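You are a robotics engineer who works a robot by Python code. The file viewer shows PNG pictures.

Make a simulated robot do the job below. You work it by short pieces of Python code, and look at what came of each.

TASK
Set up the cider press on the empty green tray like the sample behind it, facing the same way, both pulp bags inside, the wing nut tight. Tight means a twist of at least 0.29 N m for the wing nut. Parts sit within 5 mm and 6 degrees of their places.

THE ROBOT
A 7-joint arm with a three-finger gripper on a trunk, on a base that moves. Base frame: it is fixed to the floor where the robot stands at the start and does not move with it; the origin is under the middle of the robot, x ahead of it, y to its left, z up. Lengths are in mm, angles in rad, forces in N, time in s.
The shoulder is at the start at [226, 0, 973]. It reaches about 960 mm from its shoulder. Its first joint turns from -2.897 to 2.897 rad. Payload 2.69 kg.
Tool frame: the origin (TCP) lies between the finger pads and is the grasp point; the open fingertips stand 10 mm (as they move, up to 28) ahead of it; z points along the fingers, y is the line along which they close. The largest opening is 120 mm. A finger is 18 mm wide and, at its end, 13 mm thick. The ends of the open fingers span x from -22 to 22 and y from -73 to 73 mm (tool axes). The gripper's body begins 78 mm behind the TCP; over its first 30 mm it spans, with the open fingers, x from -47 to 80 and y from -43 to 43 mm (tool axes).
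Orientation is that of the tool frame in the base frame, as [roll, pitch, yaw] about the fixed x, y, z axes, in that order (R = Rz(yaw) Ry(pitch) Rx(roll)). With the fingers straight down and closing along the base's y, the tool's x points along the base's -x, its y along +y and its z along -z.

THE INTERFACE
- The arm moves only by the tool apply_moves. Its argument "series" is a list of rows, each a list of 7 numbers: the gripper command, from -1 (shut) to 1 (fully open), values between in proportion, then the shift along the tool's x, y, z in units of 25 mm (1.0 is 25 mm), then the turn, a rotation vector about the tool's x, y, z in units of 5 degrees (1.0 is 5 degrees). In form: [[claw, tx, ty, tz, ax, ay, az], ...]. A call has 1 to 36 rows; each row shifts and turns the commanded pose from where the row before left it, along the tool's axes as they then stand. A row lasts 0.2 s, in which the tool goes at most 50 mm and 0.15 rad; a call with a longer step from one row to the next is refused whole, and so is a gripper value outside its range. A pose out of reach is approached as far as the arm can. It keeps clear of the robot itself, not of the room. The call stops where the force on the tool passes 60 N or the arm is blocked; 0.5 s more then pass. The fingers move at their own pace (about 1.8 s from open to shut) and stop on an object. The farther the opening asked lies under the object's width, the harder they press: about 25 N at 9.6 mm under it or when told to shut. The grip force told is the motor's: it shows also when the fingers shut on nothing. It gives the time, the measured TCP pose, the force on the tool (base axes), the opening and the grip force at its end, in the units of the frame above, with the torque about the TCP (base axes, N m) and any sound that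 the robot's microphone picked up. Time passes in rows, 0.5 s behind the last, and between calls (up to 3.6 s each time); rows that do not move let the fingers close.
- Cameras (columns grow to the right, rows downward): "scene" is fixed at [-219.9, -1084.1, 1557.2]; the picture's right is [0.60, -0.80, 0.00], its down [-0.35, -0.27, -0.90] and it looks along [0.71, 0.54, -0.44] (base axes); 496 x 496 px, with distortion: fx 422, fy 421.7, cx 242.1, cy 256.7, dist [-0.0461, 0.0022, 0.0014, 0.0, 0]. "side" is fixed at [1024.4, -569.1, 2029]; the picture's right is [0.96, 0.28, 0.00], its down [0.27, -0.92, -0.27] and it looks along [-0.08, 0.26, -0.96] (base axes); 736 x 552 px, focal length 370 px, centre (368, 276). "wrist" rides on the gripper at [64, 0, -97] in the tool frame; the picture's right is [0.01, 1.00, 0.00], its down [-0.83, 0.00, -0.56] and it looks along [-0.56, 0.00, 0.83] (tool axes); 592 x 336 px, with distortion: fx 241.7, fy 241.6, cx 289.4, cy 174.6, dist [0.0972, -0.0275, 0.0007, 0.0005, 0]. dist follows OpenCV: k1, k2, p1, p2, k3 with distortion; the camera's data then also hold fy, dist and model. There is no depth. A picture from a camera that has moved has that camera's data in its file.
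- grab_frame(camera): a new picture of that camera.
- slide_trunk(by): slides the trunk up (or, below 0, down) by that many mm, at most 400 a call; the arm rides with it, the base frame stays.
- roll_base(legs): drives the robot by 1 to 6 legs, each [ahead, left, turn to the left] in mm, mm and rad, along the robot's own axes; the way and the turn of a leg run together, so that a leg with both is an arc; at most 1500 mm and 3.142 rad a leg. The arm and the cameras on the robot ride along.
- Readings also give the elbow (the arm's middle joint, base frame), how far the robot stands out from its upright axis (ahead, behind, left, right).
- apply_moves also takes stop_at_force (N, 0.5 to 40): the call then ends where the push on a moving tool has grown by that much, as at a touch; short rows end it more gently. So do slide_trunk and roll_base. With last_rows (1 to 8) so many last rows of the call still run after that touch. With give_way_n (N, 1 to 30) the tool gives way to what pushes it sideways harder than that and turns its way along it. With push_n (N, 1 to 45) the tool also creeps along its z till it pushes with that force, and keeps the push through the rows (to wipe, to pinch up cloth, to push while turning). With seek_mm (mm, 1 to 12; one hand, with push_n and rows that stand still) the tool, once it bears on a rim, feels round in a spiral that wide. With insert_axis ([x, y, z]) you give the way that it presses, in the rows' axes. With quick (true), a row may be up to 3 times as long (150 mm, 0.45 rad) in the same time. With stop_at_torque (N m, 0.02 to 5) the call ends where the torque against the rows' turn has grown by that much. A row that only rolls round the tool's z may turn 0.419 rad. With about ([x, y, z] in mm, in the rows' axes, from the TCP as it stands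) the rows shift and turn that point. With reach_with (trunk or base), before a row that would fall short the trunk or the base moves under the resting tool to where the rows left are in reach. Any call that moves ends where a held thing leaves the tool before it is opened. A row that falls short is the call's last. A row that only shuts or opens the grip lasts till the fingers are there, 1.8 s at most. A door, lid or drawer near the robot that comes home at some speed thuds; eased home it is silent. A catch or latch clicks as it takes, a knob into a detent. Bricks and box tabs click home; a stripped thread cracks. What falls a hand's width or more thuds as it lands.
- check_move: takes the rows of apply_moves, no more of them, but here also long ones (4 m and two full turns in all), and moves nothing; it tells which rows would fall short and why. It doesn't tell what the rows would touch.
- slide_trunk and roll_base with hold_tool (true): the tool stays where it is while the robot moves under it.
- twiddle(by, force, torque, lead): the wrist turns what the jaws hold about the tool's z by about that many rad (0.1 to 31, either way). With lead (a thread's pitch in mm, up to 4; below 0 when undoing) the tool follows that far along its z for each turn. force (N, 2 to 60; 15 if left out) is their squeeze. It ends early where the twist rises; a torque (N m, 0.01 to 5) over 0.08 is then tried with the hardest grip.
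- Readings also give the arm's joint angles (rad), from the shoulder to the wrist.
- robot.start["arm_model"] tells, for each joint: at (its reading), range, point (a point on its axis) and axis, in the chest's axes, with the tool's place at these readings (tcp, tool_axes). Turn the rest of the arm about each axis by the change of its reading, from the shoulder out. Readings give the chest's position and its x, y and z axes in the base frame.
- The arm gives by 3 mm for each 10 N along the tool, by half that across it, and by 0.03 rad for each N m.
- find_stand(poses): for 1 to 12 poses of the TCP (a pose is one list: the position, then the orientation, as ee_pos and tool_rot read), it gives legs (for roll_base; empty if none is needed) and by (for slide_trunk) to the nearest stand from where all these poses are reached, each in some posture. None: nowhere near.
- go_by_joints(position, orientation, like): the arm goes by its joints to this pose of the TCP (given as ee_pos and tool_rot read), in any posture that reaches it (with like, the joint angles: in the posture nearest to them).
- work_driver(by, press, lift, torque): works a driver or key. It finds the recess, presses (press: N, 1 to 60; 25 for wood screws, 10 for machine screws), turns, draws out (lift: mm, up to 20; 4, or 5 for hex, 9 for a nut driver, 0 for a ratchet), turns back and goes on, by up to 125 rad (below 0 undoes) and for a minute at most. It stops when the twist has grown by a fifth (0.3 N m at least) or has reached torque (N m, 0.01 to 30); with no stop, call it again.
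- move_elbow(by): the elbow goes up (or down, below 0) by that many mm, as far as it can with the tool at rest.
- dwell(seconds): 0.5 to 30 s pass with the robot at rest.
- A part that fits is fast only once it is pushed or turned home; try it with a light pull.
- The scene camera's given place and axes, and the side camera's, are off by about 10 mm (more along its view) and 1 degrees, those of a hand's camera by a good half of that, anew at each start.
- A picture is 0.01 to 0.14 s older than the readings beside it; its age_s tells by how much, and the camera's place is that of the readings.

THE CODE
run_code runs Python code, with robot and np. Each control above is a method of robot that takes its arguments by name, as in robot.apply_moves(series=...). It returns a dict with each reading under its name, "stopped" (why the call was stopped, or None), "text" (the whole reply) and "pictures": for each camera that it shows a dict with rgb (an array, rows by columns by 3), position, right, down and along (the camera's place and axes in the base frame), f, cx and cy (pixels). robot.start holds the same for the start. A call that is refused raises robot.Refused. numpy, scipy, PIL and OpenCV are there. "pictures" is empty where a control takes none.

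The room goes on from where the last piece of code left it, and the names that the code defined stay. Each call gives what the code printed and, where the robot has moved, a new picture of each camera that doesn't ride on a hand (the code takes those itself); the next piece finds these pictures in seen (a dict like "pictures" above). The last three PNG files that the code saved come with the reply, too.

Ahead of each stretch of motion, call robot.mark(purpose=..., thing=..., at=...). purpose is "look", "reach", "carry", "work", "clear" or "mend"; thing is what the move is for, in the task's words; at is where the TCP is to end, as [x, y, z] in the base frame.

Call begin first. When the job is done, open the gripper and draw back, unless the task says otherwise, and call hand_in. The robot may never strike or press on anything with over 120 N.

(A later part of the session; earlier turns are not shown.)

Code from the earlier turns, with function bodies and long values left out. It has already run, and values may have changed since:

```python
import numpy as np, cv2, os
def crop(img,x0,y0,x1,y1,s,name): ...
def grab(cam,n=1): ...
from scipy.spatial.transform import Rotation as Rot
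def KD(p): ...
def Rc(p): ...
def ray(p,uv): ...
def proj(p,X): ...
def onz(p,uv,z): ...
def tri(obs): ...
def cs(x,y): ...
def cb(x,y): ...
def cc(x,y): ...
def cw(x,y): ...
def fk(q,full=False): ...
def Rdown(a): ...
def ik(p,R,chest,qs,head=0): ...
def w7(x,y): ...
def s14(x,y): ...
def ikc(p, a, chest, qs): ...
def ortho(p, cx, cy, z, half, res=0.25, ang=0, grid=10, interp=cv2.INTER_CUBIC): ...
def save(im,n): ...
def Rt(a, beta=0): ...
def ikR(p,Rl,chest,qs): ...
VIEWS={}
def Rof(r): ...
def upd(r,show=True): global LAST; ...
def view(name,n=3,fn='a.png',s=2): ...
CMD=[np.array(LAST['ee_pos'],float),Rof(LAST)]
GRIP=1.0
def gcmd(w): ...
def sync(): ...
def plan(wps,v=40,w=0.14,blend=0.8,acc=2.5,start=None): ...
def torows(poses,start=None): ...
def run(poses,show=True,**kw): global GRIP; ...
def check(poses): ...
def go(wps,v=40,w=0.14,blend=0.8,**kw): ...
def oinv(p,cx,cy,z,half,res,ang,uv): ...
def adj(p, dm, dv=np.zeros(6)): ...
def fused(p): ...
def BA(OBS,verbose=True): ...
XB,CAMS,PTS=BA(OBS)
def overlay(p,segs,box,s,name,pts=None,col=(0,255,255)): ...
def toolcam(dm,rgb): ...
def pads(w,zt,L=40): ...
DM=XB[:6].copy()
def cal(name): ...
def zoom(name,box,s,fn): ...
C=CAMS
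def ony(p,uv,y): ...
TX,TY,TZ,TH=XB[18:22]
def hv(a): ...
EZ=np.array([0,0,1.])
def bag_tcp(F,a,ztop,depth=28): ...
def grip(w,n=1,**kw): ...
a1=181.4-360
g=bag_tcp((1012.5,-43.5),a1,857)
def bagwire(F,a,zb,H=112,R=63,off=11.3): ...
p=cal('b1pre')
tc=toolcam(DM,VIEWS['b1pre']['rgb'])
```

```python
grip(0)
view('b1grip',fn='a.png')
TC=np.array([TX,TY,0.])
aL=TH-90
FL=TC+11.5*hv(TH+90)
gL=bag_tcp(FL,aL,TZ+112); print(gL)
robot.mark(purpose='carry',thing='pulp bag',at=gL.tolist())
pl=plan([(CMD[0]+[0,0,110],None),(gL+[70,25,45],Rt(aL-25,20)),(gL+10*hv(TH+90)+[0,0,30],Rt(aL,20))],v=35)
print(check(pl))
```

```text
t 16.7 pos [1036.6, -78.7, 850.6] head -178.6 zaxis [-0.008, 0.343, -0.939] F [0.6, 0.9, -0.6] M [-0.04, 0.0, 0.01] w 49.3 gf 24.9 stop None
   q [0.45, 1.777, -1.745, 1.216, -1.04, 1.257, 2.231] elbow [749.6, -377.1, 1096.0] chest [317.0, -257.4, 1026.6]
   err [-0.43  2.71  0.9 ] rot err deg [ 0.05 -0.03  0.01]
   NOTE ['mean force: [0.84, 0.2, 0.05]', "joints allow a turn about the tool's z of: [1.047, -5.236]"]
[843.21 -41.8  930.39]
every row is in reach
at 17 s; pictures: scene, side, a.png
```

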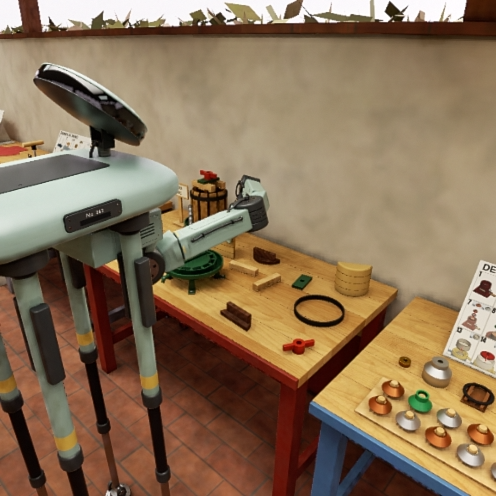

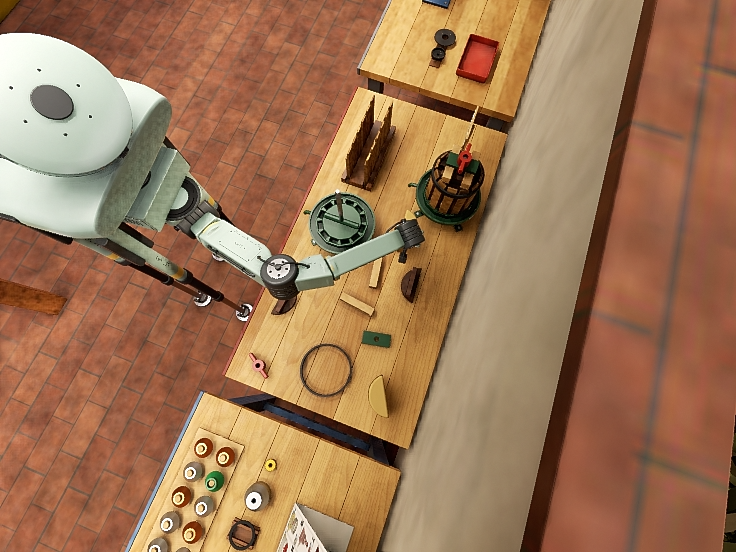

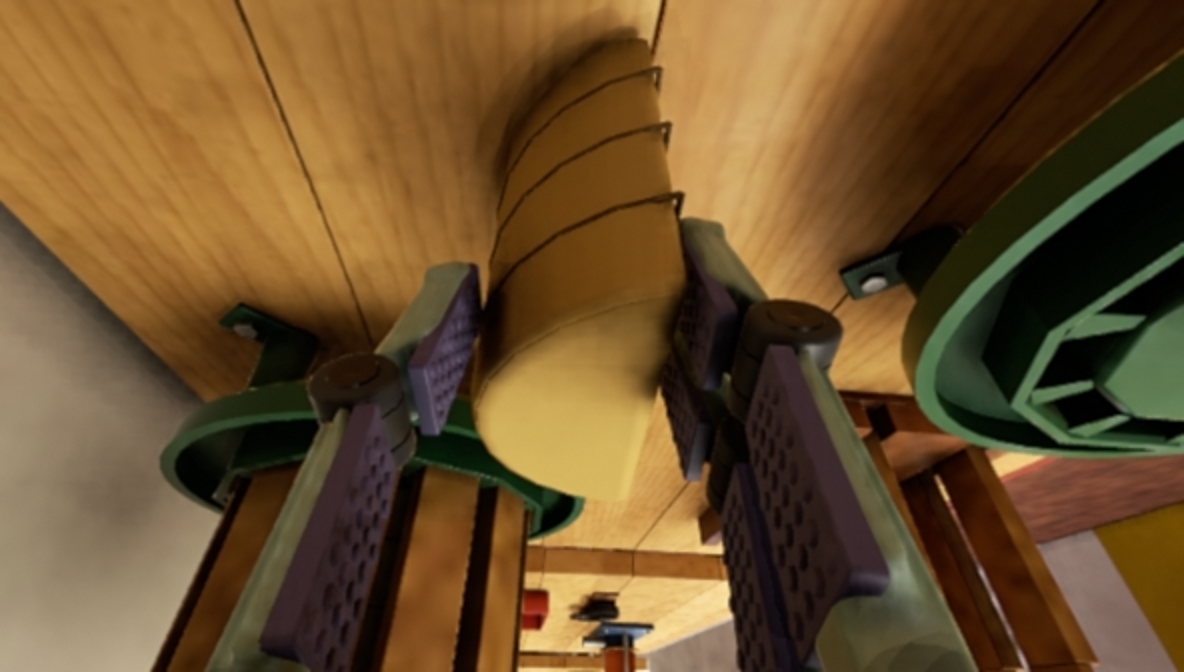

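```python
run(pl); view('b1hov',fn='a.png')
p=cal('b1hov')
def traywire(ap=65.5):
    out=[]
    for r in (ap,84.5):
        out.append([TC+EZ*TZ+r/np.cos(np.radians(15))*hv(TH+15+30*k) for k in range(13)])
    out.append([TC+EZ*TZ,TC+EZ*1040.5])
    for sg in(-1,1): out.append([TC+EZ*TZ+sg*10*hv(TH+90)+d*hv(TH) for d in(-60,60)])
    return out
overlay(p,traywire()+bagwire(FL+10*hv(TH+90),aL,TZ+30),(180,0,450,336),3,'b.png');
```

```text
t 20.4 pos [844.1, -30.4, 960.7] head -94.9 zaxis [-0.34, 0.032, -0.94] F [-0.6, -0.1, -4.7] M [-0.02, -0.2, -0.01] w 49.3 gf 24.8 stop None
   q [0.386, 1.868, -1.482, 1.508, -0.941, 1.777, 1.29] elbow [748.7, -351.2, 1132.8] chest [317.2, -257.4, 1026.5]
   err [0.06 1.44 0.31] rot err deg [ 0.19 -0.08 -0.15]
   NOTE ["joints allow a turn about the tool's z of: [1.92, -4.363]"]
at 20 s; pictures: scene, side, a.png, b.png
```

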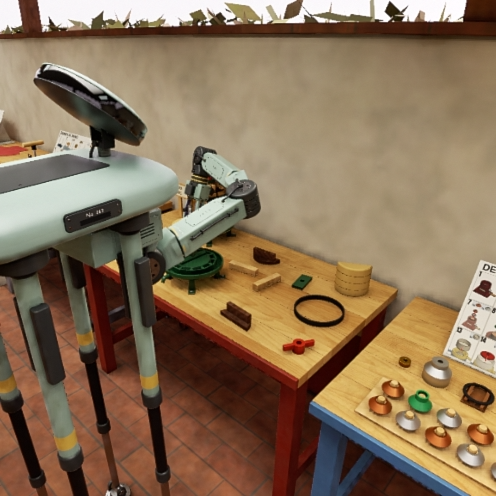

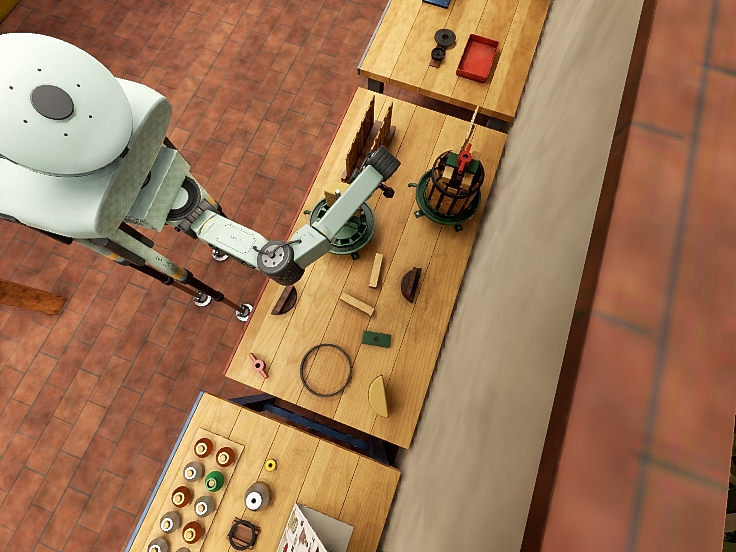

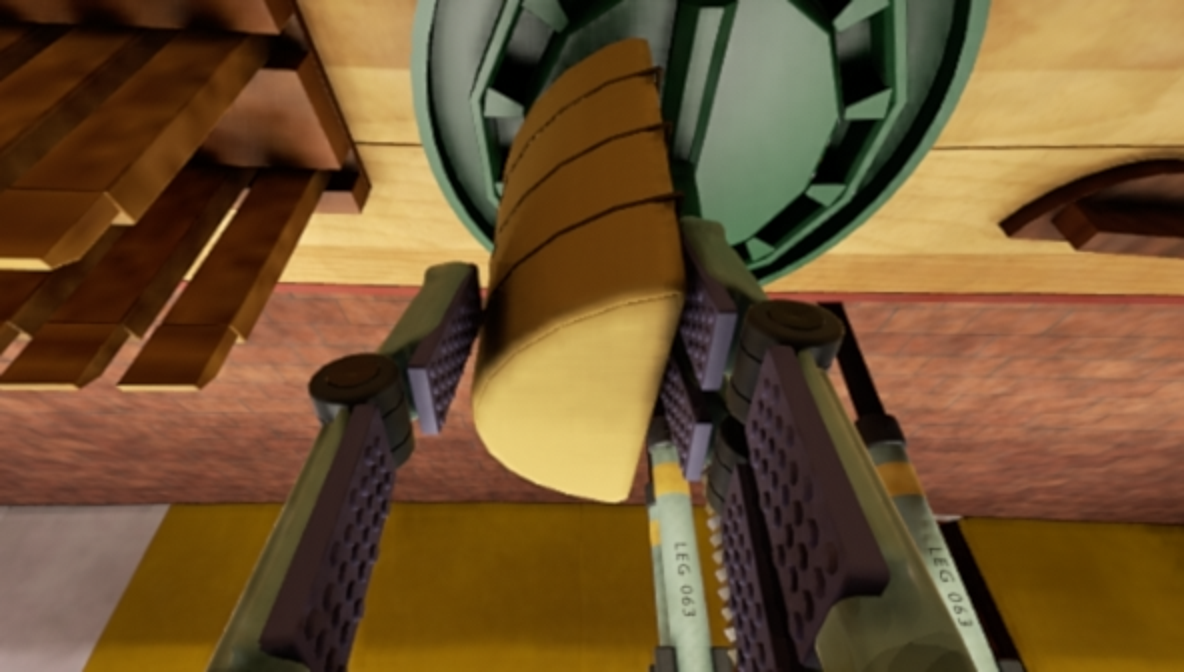

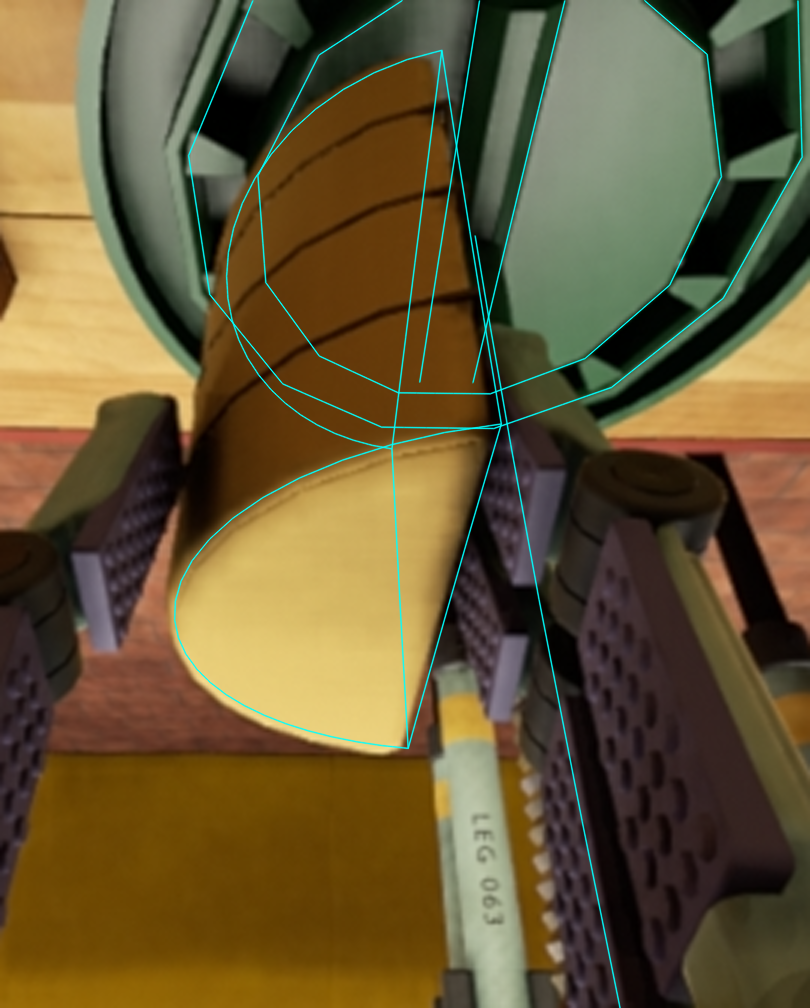

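```python
CMD[0]=CMD[0]+[-0.5,1.7,0]
gL=TC+36.5*hv(TH+90)+39*hv(TH)+EZ*(TZ+850.3-745)
print(gL)
def touch(p,R=None,f=5,step=3,**kw):
    p=np.array(p,float); n=max(1,int(np.ceil(np.linalg.norm(p-CMD[0])/step))); R=CMD[1] if R is None else R
    ps=[(CMD[0]+(p-CMD[0])*(i+1)/n,R,GRIP) for i in range(n)]
    return run(ps,stop_at_force=f,**kw)
go([(gL+[0,0,18],None),(gL+[0,0,6],None)],v=12)
r=touch(gL-[0,0,4],f=5,step=2)
view('b1down',fn='a.png')
```

```text
[843.83 -40.45 930.99]
t 22.0 pos [844.4, -40.2, 934.9] head -95.0 zaxis [-0.339, 0.033, -0.94] F [-0.3, -0.1, -5.0] M [-0.02, -0.23, 0.04] w 49.3 gf 24.5 stop None
   q [0.414, 1.82, -1.496, 1.552, -0.986, 1.751, 1.29] elbow [750.8, -359.9, 1120.3] chest [317.3, -256.2, 1028.4]
   err [ 0.57  0.25 -2.09] rot err deg [ 0.19 -0.08 -0.27]
   NOTE ["joints allow a turn about the tool's z of: [1.92, -4.363]"]
t 23.3 pos [845.1, -39.9, 932.6] head -95.0 zaxis [-0.343, 0.033, -0.939] F [1.0, 0.3, -4.6] M [-0.01, -0.18, -0.01] w 49.3 gf 24.7 stop stopped in row 4: the force on the tool changed by as much as was asked; the commanded pose now lies on the row's line, as far along as the tool got
   q [0.414, 1.817, -1.499, 1.552, -0.988, 1.747, 1.288] elbow [748.4, -362.2, 1120.7] chest [317.2, -256.3, 1028.4]
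STOPPED: stopped in row 4: the force on the tool changed by as much as was asked; the commanded pose now lies on the row's line, as far along as the tool got
at 23 s; pictures: scene, side, a.png
```

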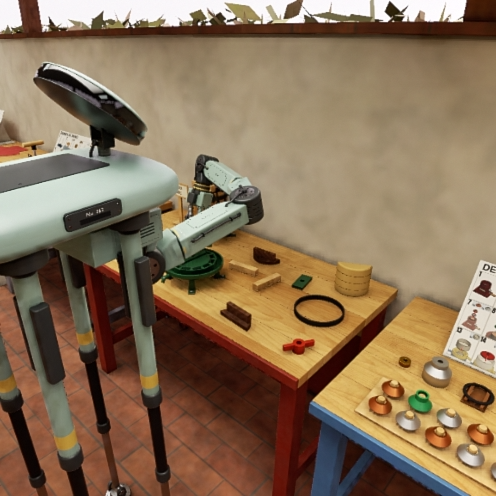

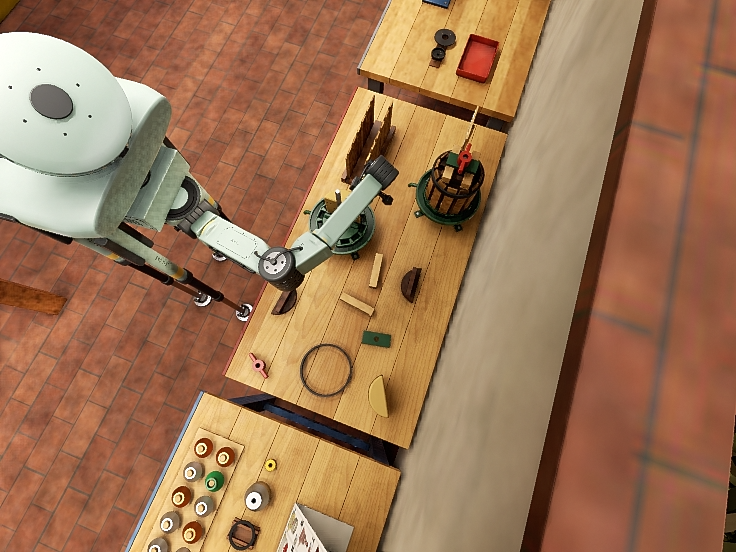

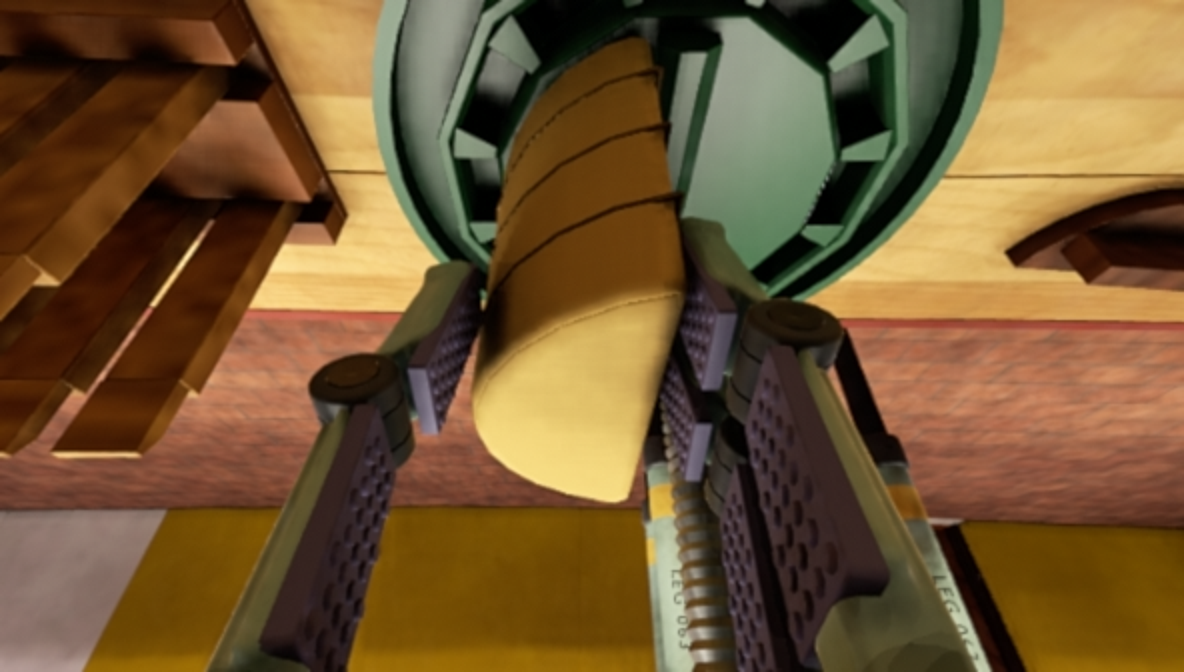

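```python
robot.mark(purpose='clear',thing='pulp bag',at=[930,-110,1040])
p0=CMD[0].copy(); R0=CMD[1]
run([(p0-[0,0,1.5],R0,GRIP),(p0-[0,0,1.5],R0,gcmd(59)),(p0-[0,0,1.5],R0,gcmd(59))])
go([(CMD[0]-R0[:,2]*55,None,62),((930,-110,1040),Rt(-80,15),75)],v=35)
view('b1after',fn='a.png')
p=cal('b1after')
overlay(p,traywire()+bagwire(FL,aL,TZ),(120,30,420,336),3,'b.png');
```

```text
t 24.2 pos [844.0, -39.3, 931.5] head -95.0 zaxis [-0.343, 0.033, -0.939] F [-0.1, 0.5, -0.4] M [0.01, -0.02, -0.04] w 59.4 gf 0.0 stop None
   q [0.412, 1.815, -1.501, 1.553, -0.99, 1.745, 1.29] elbow [749.7, -361.8, 1117.5] chest [317.0, -256.3, 1028.5]
   err [-1.1  0.6  0.4] rot err deg [0. 0. 0.]
   NOTE ['mean force: [0.07, 0.26, 0.09]', "joints allow a turn about the tool's z of: [1.92, -4.363]"]
t 26.3 pos [929.9, -111.0, 1041.0] head -80.0 zaxis [-0.254, -0.046, -0.966] F [0.3, -0.1, -0.2] M [-0.01, -0.02, 0.01] w 75.1 gf 0.1 stop None
   q [0.37, 1.957, -1.456, 1.173, -1.068, 2.014, 0.754] elbow [736.2, -342.8, 1169.3] chest [317.5, -257.0, 1030.4]
   err [-0.1 -1.   1. ] rot err deg [-0.08 -0.06 -0.01]
   NOTE ["joints allow a turn about the tool's z of: [2.269, -3.665]"]
at 26 s; pictures: scene, side, a.png, b.png
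```

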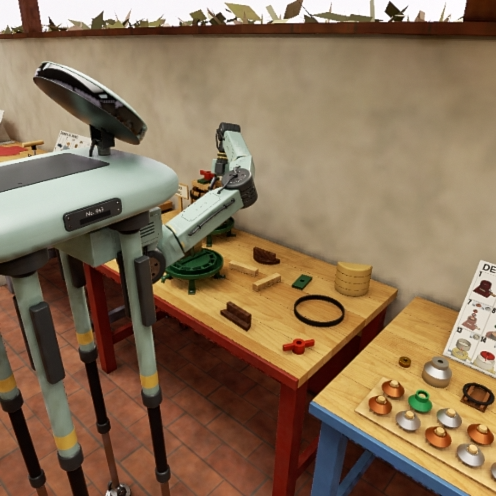

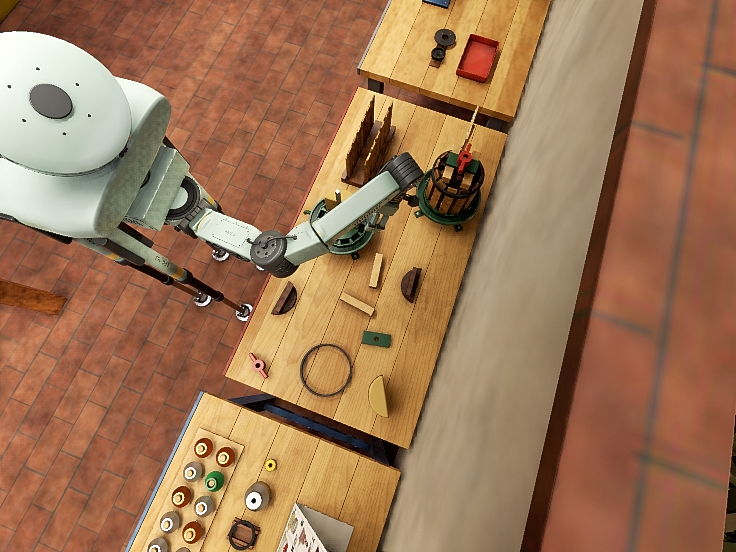

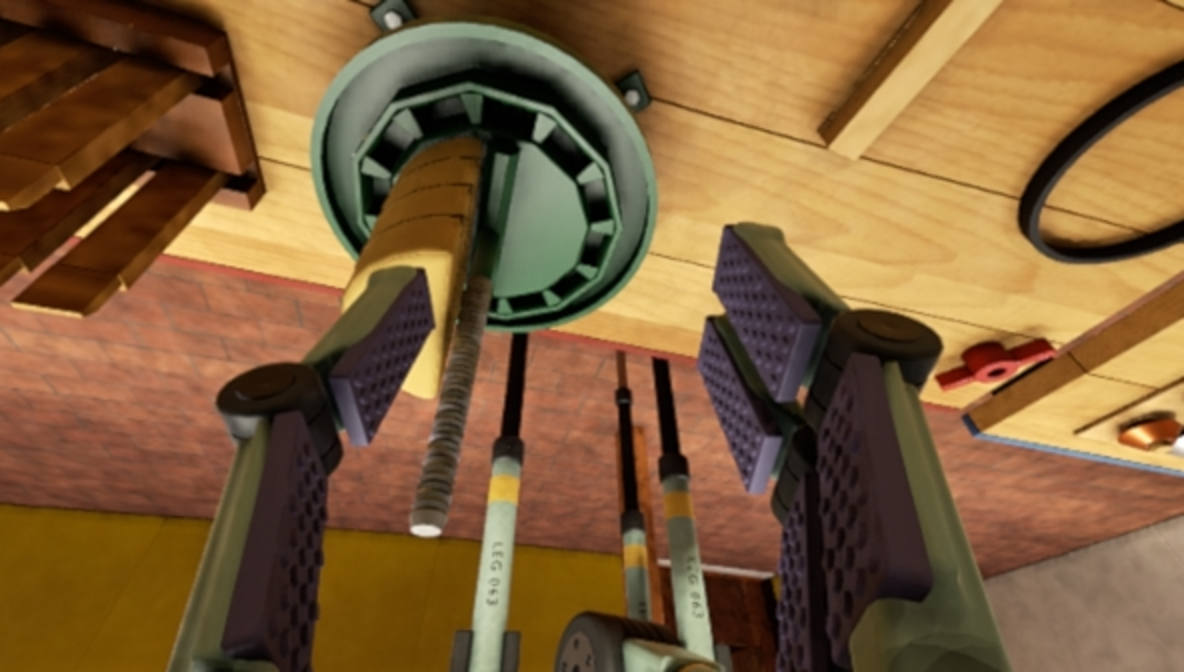

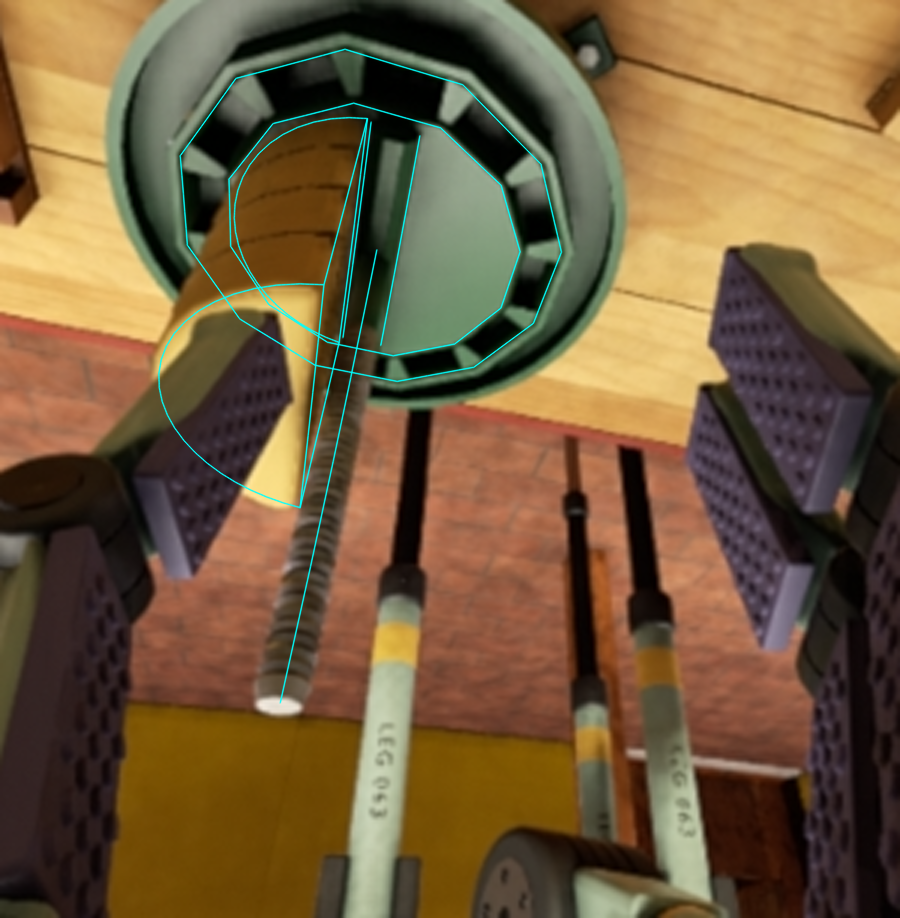

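```python
F2=(1096.8,-593.7); a2=23.0
g=bag_tcp(F2,a2,857,24); print(g)
robot.mark(purpose='reach',thing='second pulp bag',at=g.tolist())
pl=plan([(g+[0,0,75]+25*hv(a2+90),Rt(a2,20),75)],v=45); print(check(pl)); run(pl)
view('b2pre',fn='a.png'); p=cal('b2pre')
overlay(p,bagwire(F2,a2,745),(180,0,400,280),4,'b.png')
save(ortho(p,F2[0]-20,F2[1]-8,855.5,75,0.15,a2),'c.png')
```

```text
[1060.03 -567.48  853.7 ]
every row is in reach
t 30.0 pos [1051.4, -544.2, 930.3] head 23.4 zaxis [0.14, -0.316, -0.938] F [-0.2, 0.4, -0.3] M [0.01, 0.01, 0.02] w 75.1 gf 0.0 stop None
   q [0.902, 1.834, -1.637, 1.1, -1.649, 1.553, -1.789] elbow [659.1, -507.5, 1118.9] chest [316.2, -257.1, 1028.7]
   err [1.14 0.27 1.6 ] rot err deg [-0.15 -0.22  0.44]
   NOTE ["joints allow a turn about the tool's z of: [4.712, -1.222]"]
at 30 s; pictures: scene, side, a.png, b.png, c.png
```

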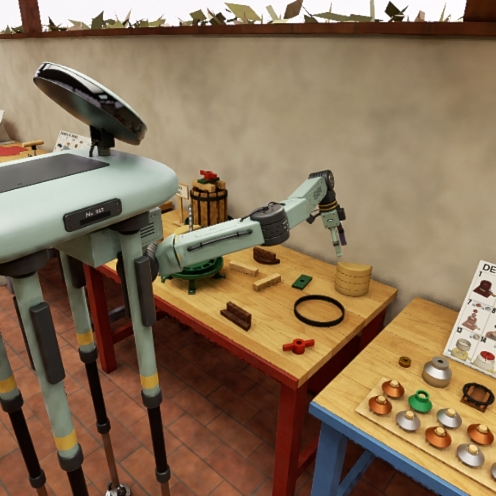

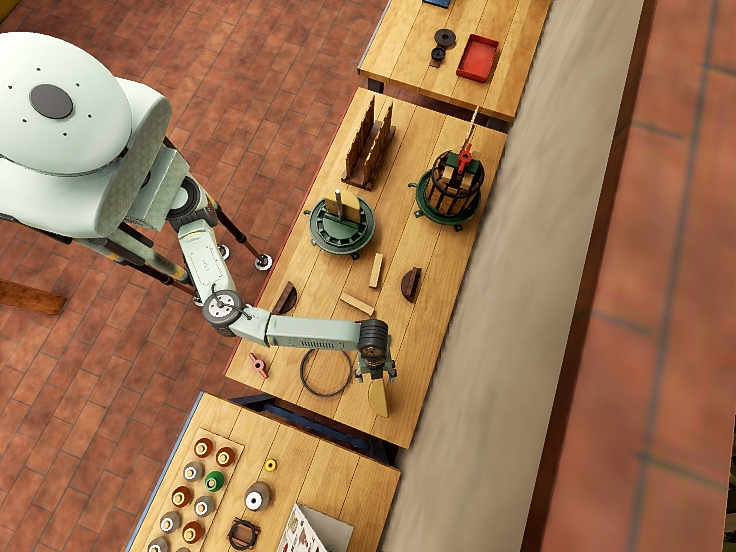

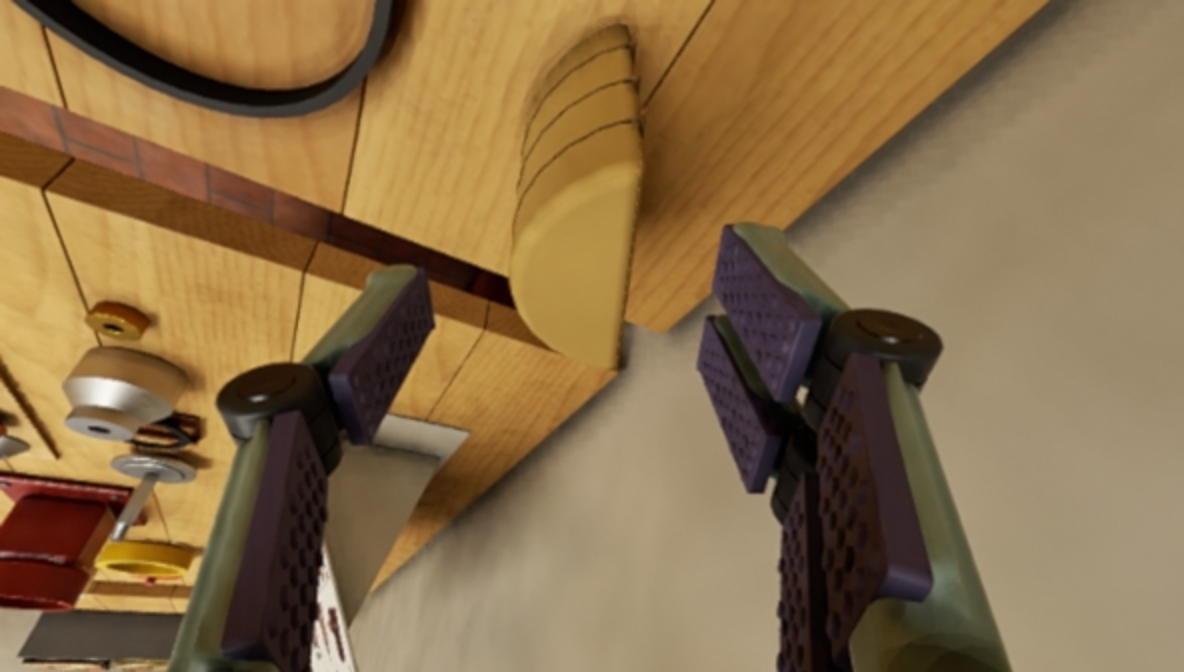

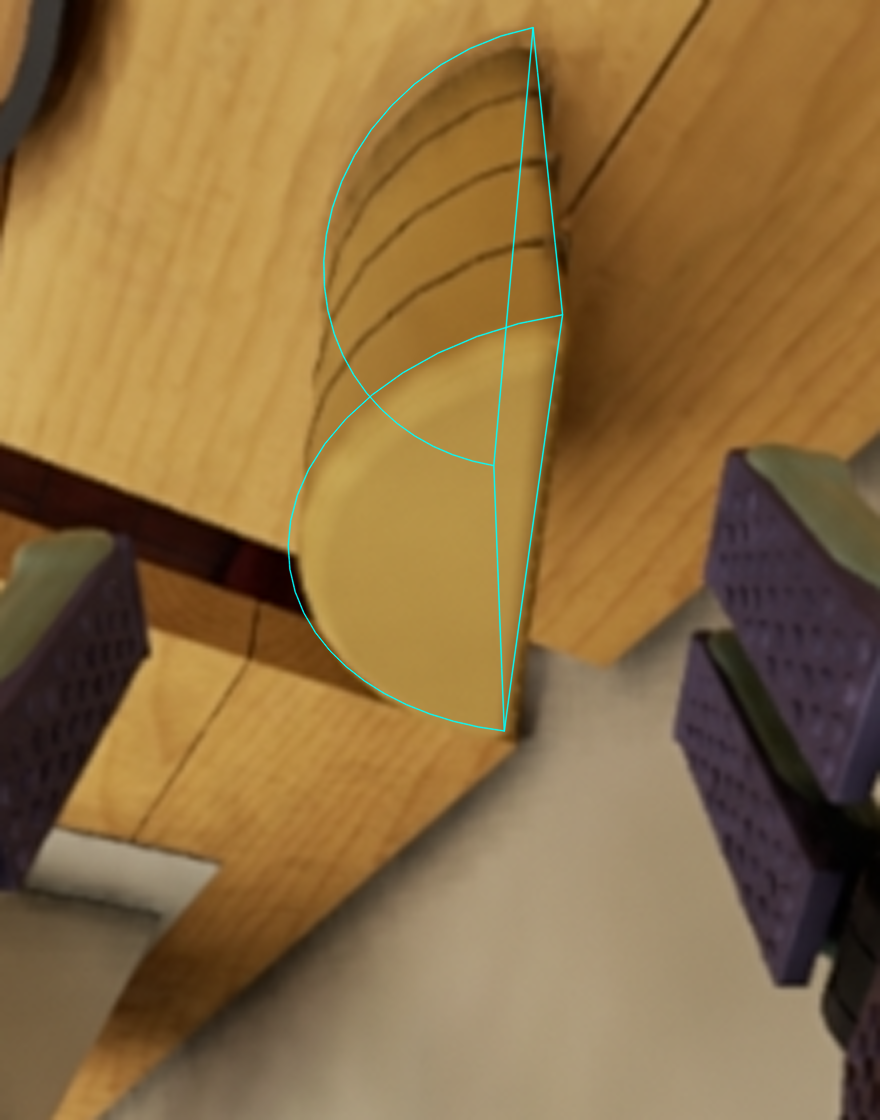

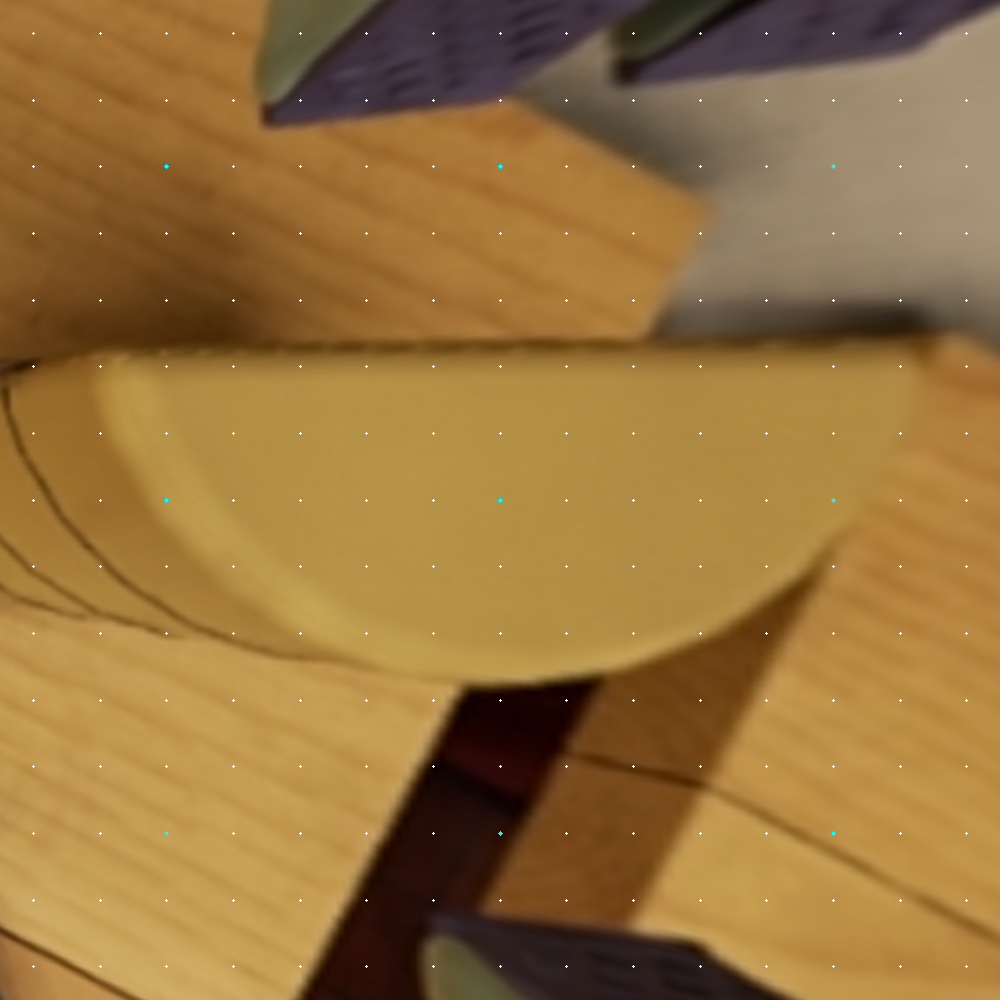

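```python
def bag_tcp(F,a,ztop,depth=28):
    return np.array([F[0],F[1],0.])-24.7*hv(a)+38.5*hv(a+90)+EZ*(ztop-depth+20.7)
F2=(1099.3,-593.8); a2=24.0
g2=bag_tcp(F2,a2,857,24)
Rg=Rot.from_rotvec(np.radians([0.1,0.15,-0.3])).as_matrix()@Rt(a2,20)
go([(g2+[0,0,35]+5*hv(a2+90)-[0.7,0,0.8],Rg,72),(g2-[0.7,0,0.8],None,66,22)])
grip(0)
view('b2grip',fn='a.png')
aR=TH+90
gR=TC-36.5*hv(TH+90)-38.8*hv(TH)+EZ*(TZ+0.7+853.7-745); print(gR)
pl=plan([(CMD[0]+[-10,10,90],None),(gR+[30,-130,50],Rt(aR-10,20)),(gR-14*hv(TH+90)+[0,0,28],Rt(aR,20))],v=40)
print(check(pl))
```

```text
t 31.7 pos [1060.8, -568.9, 854.9] head 23.8 zaxis [0.134, -0.312, -0.941] F [-0.7, -0.4, -0.4] M [-0.03, -0.01, 0.0] w 65.6 gf 0.3 stop None
   q [0.894, 1.73, -1.702, 1.042, -1.702, 1.45, -1.824] elbow [669.8, -509.9, 1079.0] chest [316.2, -257.0, 1028.7]
   err [ 0.42 -0.23  2.  ] rot err deg [-0.02  0.1   0.13]
   NOTE ["joints allow a turn about the tool's z of: [4.887, -1.047]"]
t 32.9 pos [1060.6, -568.1, 854.7] head 24.1 zaxis [0.141, -0.308, -0.941] F [2.4, 1.4, 2.3] M [0.04, -0.02, 0.05] w 48.9 gf 24.5 stop None
   q [0.899, 1.73, -1.698, 1.052, -1.703, 1.443, -1.822] elbow [665.1, -511.3, 1080.0] chest [316.2, -256.9, 1028.8]
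   err [0.22 0.57 1.8 ] rot err deg [ 0.14 -0.26  0.39]
   NOTE ['mean force: [1.32, 0.49, 1.11]', "joints allow a turn about the tool's z of: [4.887, -1.047]"]
[ 760.28 -106.79  935.09]
every row is in reach
at 33 s; pictures: scene, side, a.png
```

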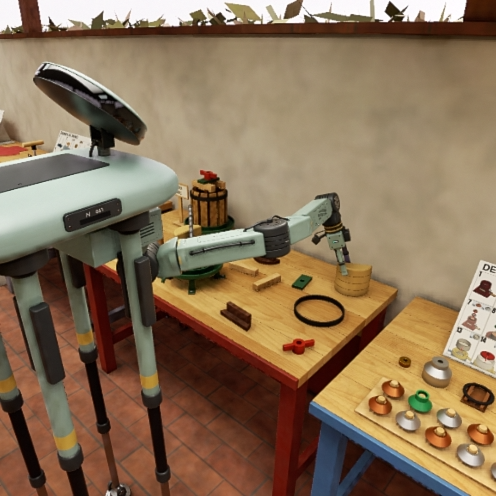

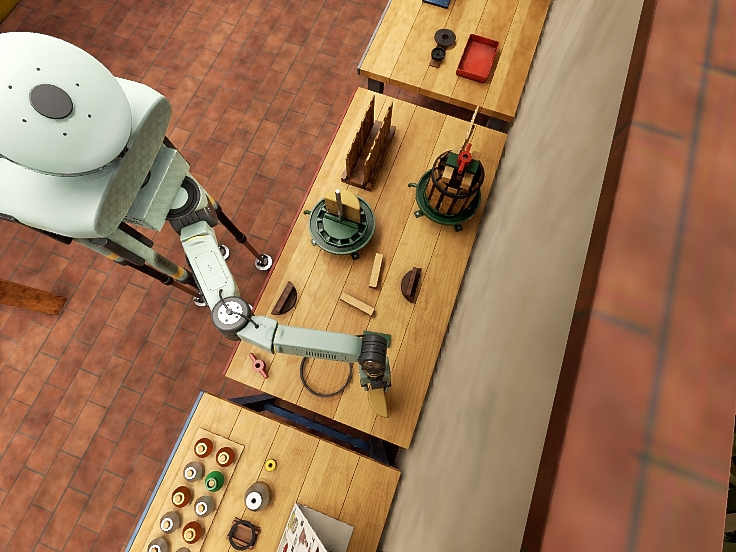

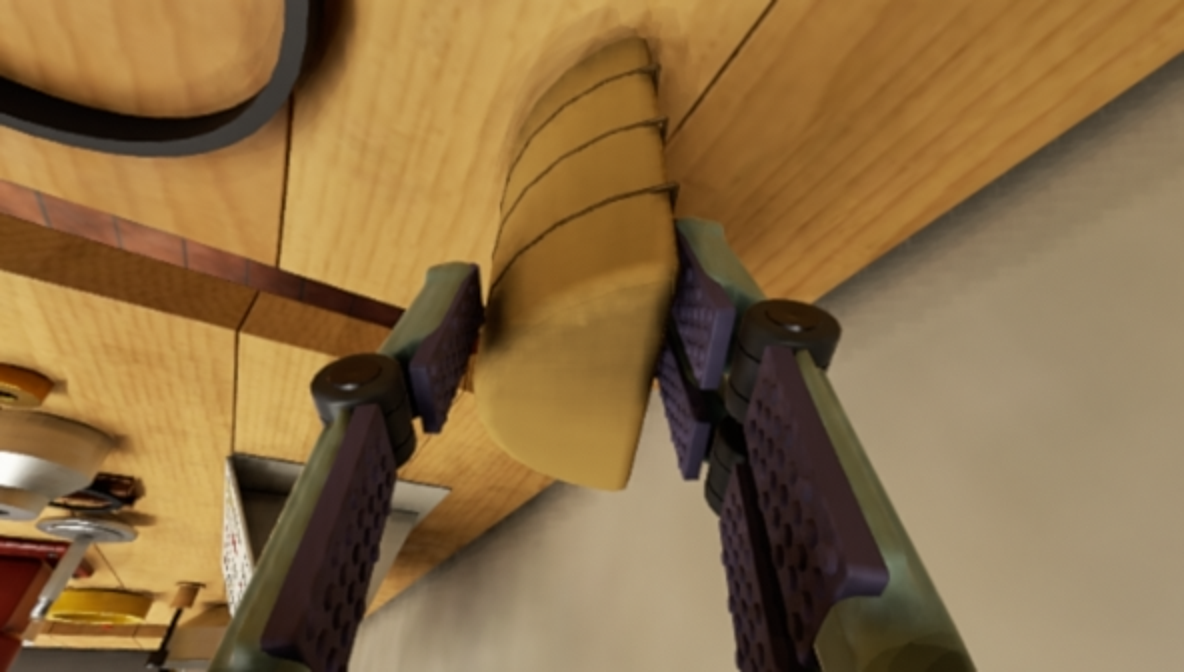

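```python
robot.mark(purpose='carry',thing='second pulp bag',at=gR.tolist())
run(pl); view('b2hov',fn='a.png'); p=cal('b2hov')
FR=TC-11.5*hv(TH+90)
overlay(p,traywire()+bagwire(FR-14*hv(TH+90),aR,TZ+28)+bagwire(FL,aL,TZ),(180,0,480,336),3,'b.png');
```

```text
t 37.1 pos [759.0, -121.7, 962.9] head 85.4 zaxis [0.338, -0.034, -0.941] F [-0.5, -0.4, -5.0] M [0.01, 0.21, -0.01] w 48.9 gf 24.5 stop None
   q [0.831, 1.953, -1.178, 2.37, -1.375, 1.6, -1.45] elbow [662.6, -473.1, 1172.5] chest [316.8, -256.5, 1027.0]
   err [-0.12 -0.96 -0.19] rot err deg [-0.39  0.21  0.13]
   NOTE ["joints allow a turn about the tool's z of: [4.363, -1.571]"]
at 37 s; pictures: scene, side, a.png, b.png
```

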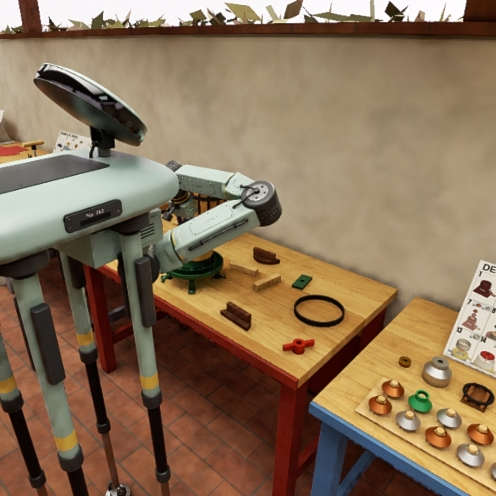

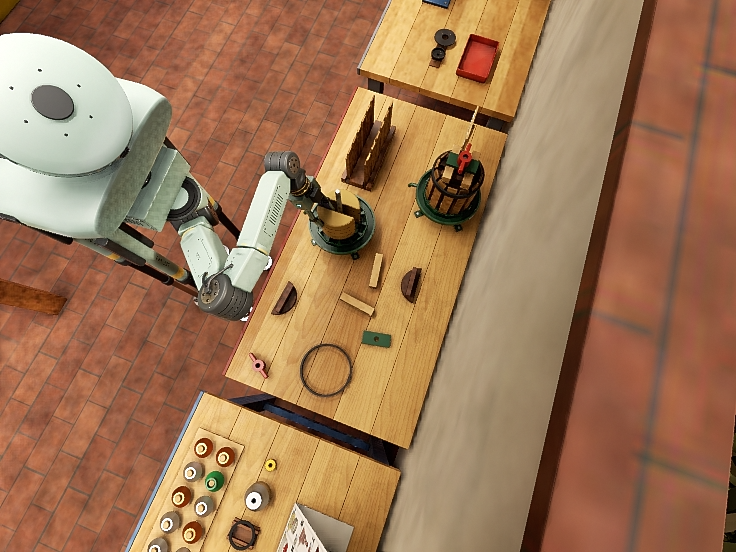

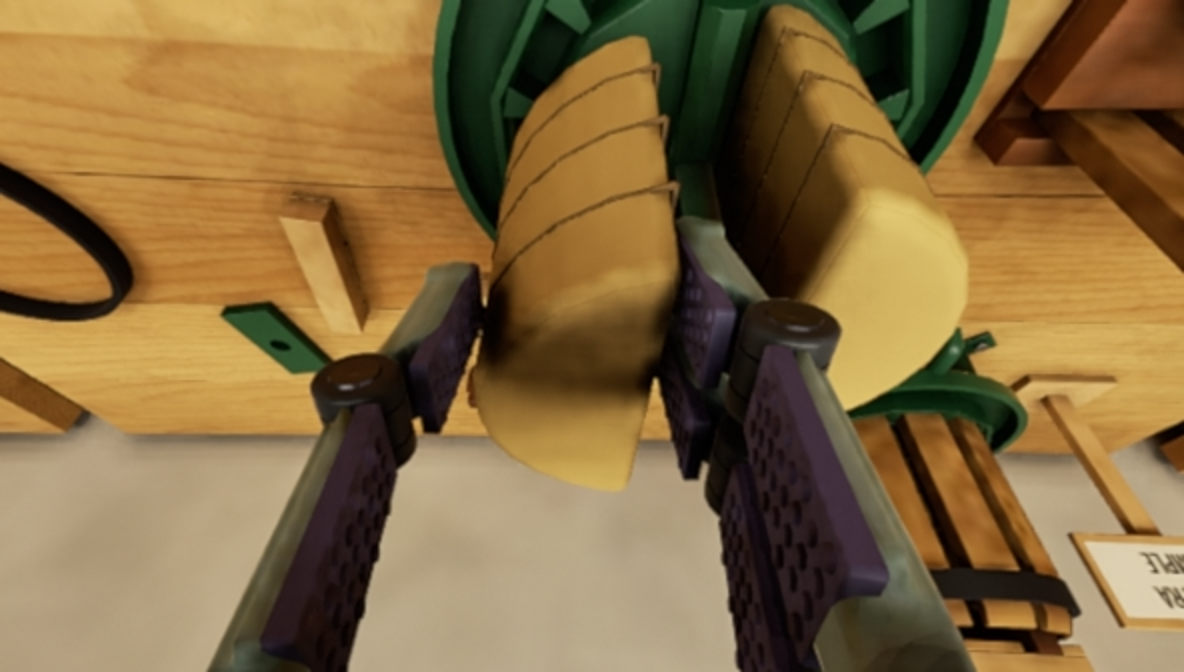

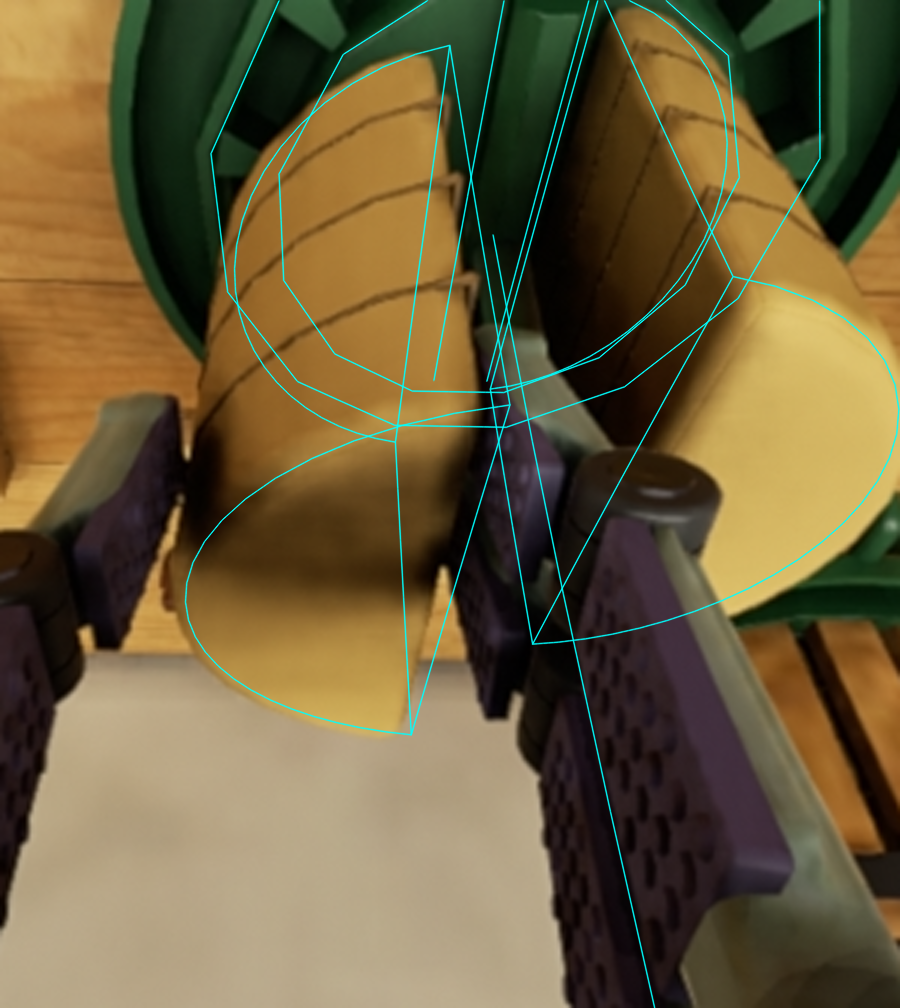

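```python
gR2=gR+1.3*hv(TH+90)
go([(gR2+[0,0,20],None),(gR2+[0,0,6],None)],v=12)
r=touch(gR2-[0,0,4],f=5,step=2)
view('b2down',fn='a.png')
```

```text
t 38.4 pos [759.1, -107.6, 941.6] head 85.5 zaxis [0.342, -0.029, -0.939] F [-1.0, -0.8, -5.3] M [0.01, 0.24, -0.05] w 48.9 gf 24.9 stop None
   q [0.747, 1.873, -1.232, 2.382, -1.464, 1.642, -1.382] elbow [688.9, -462.5, 1145.7] chest [317.7, -256.8, 1028.1]
   err [-1.28 -2.11  0.51] rot err deg [-0.09 -0.05  0.19]
   NOTE ["joints allow a turn about the tool's z of: [4.363, -1.571]"]
t 39.9 pos [759.7, -107.1, 937.8] head 85.5 zaxis [0.342, -0.029, -0.939] F [0.4, -0.6, -5.8] M [-0.01, 0.24, -0.05] w 48.9 gf 24.9 stop stopped in row 5: the force on the tool changed by as much as was asked; the commanded pose now lies on the row's line, as far along as the tool got
   q [0.744, 1.871, -1.244, 2.382, -1.473, 1.635, -1.382] elbow [690.7, -460.2, 1146.2] chest [317.7, -256.8, 1028.1]
STOPPED: stopped in row 5: the force on the tool changed by as much as was asked; the commanded pose now lies on the row's line, as far along as the tool got
at 40 s; pictures: scene, side, a.png
```

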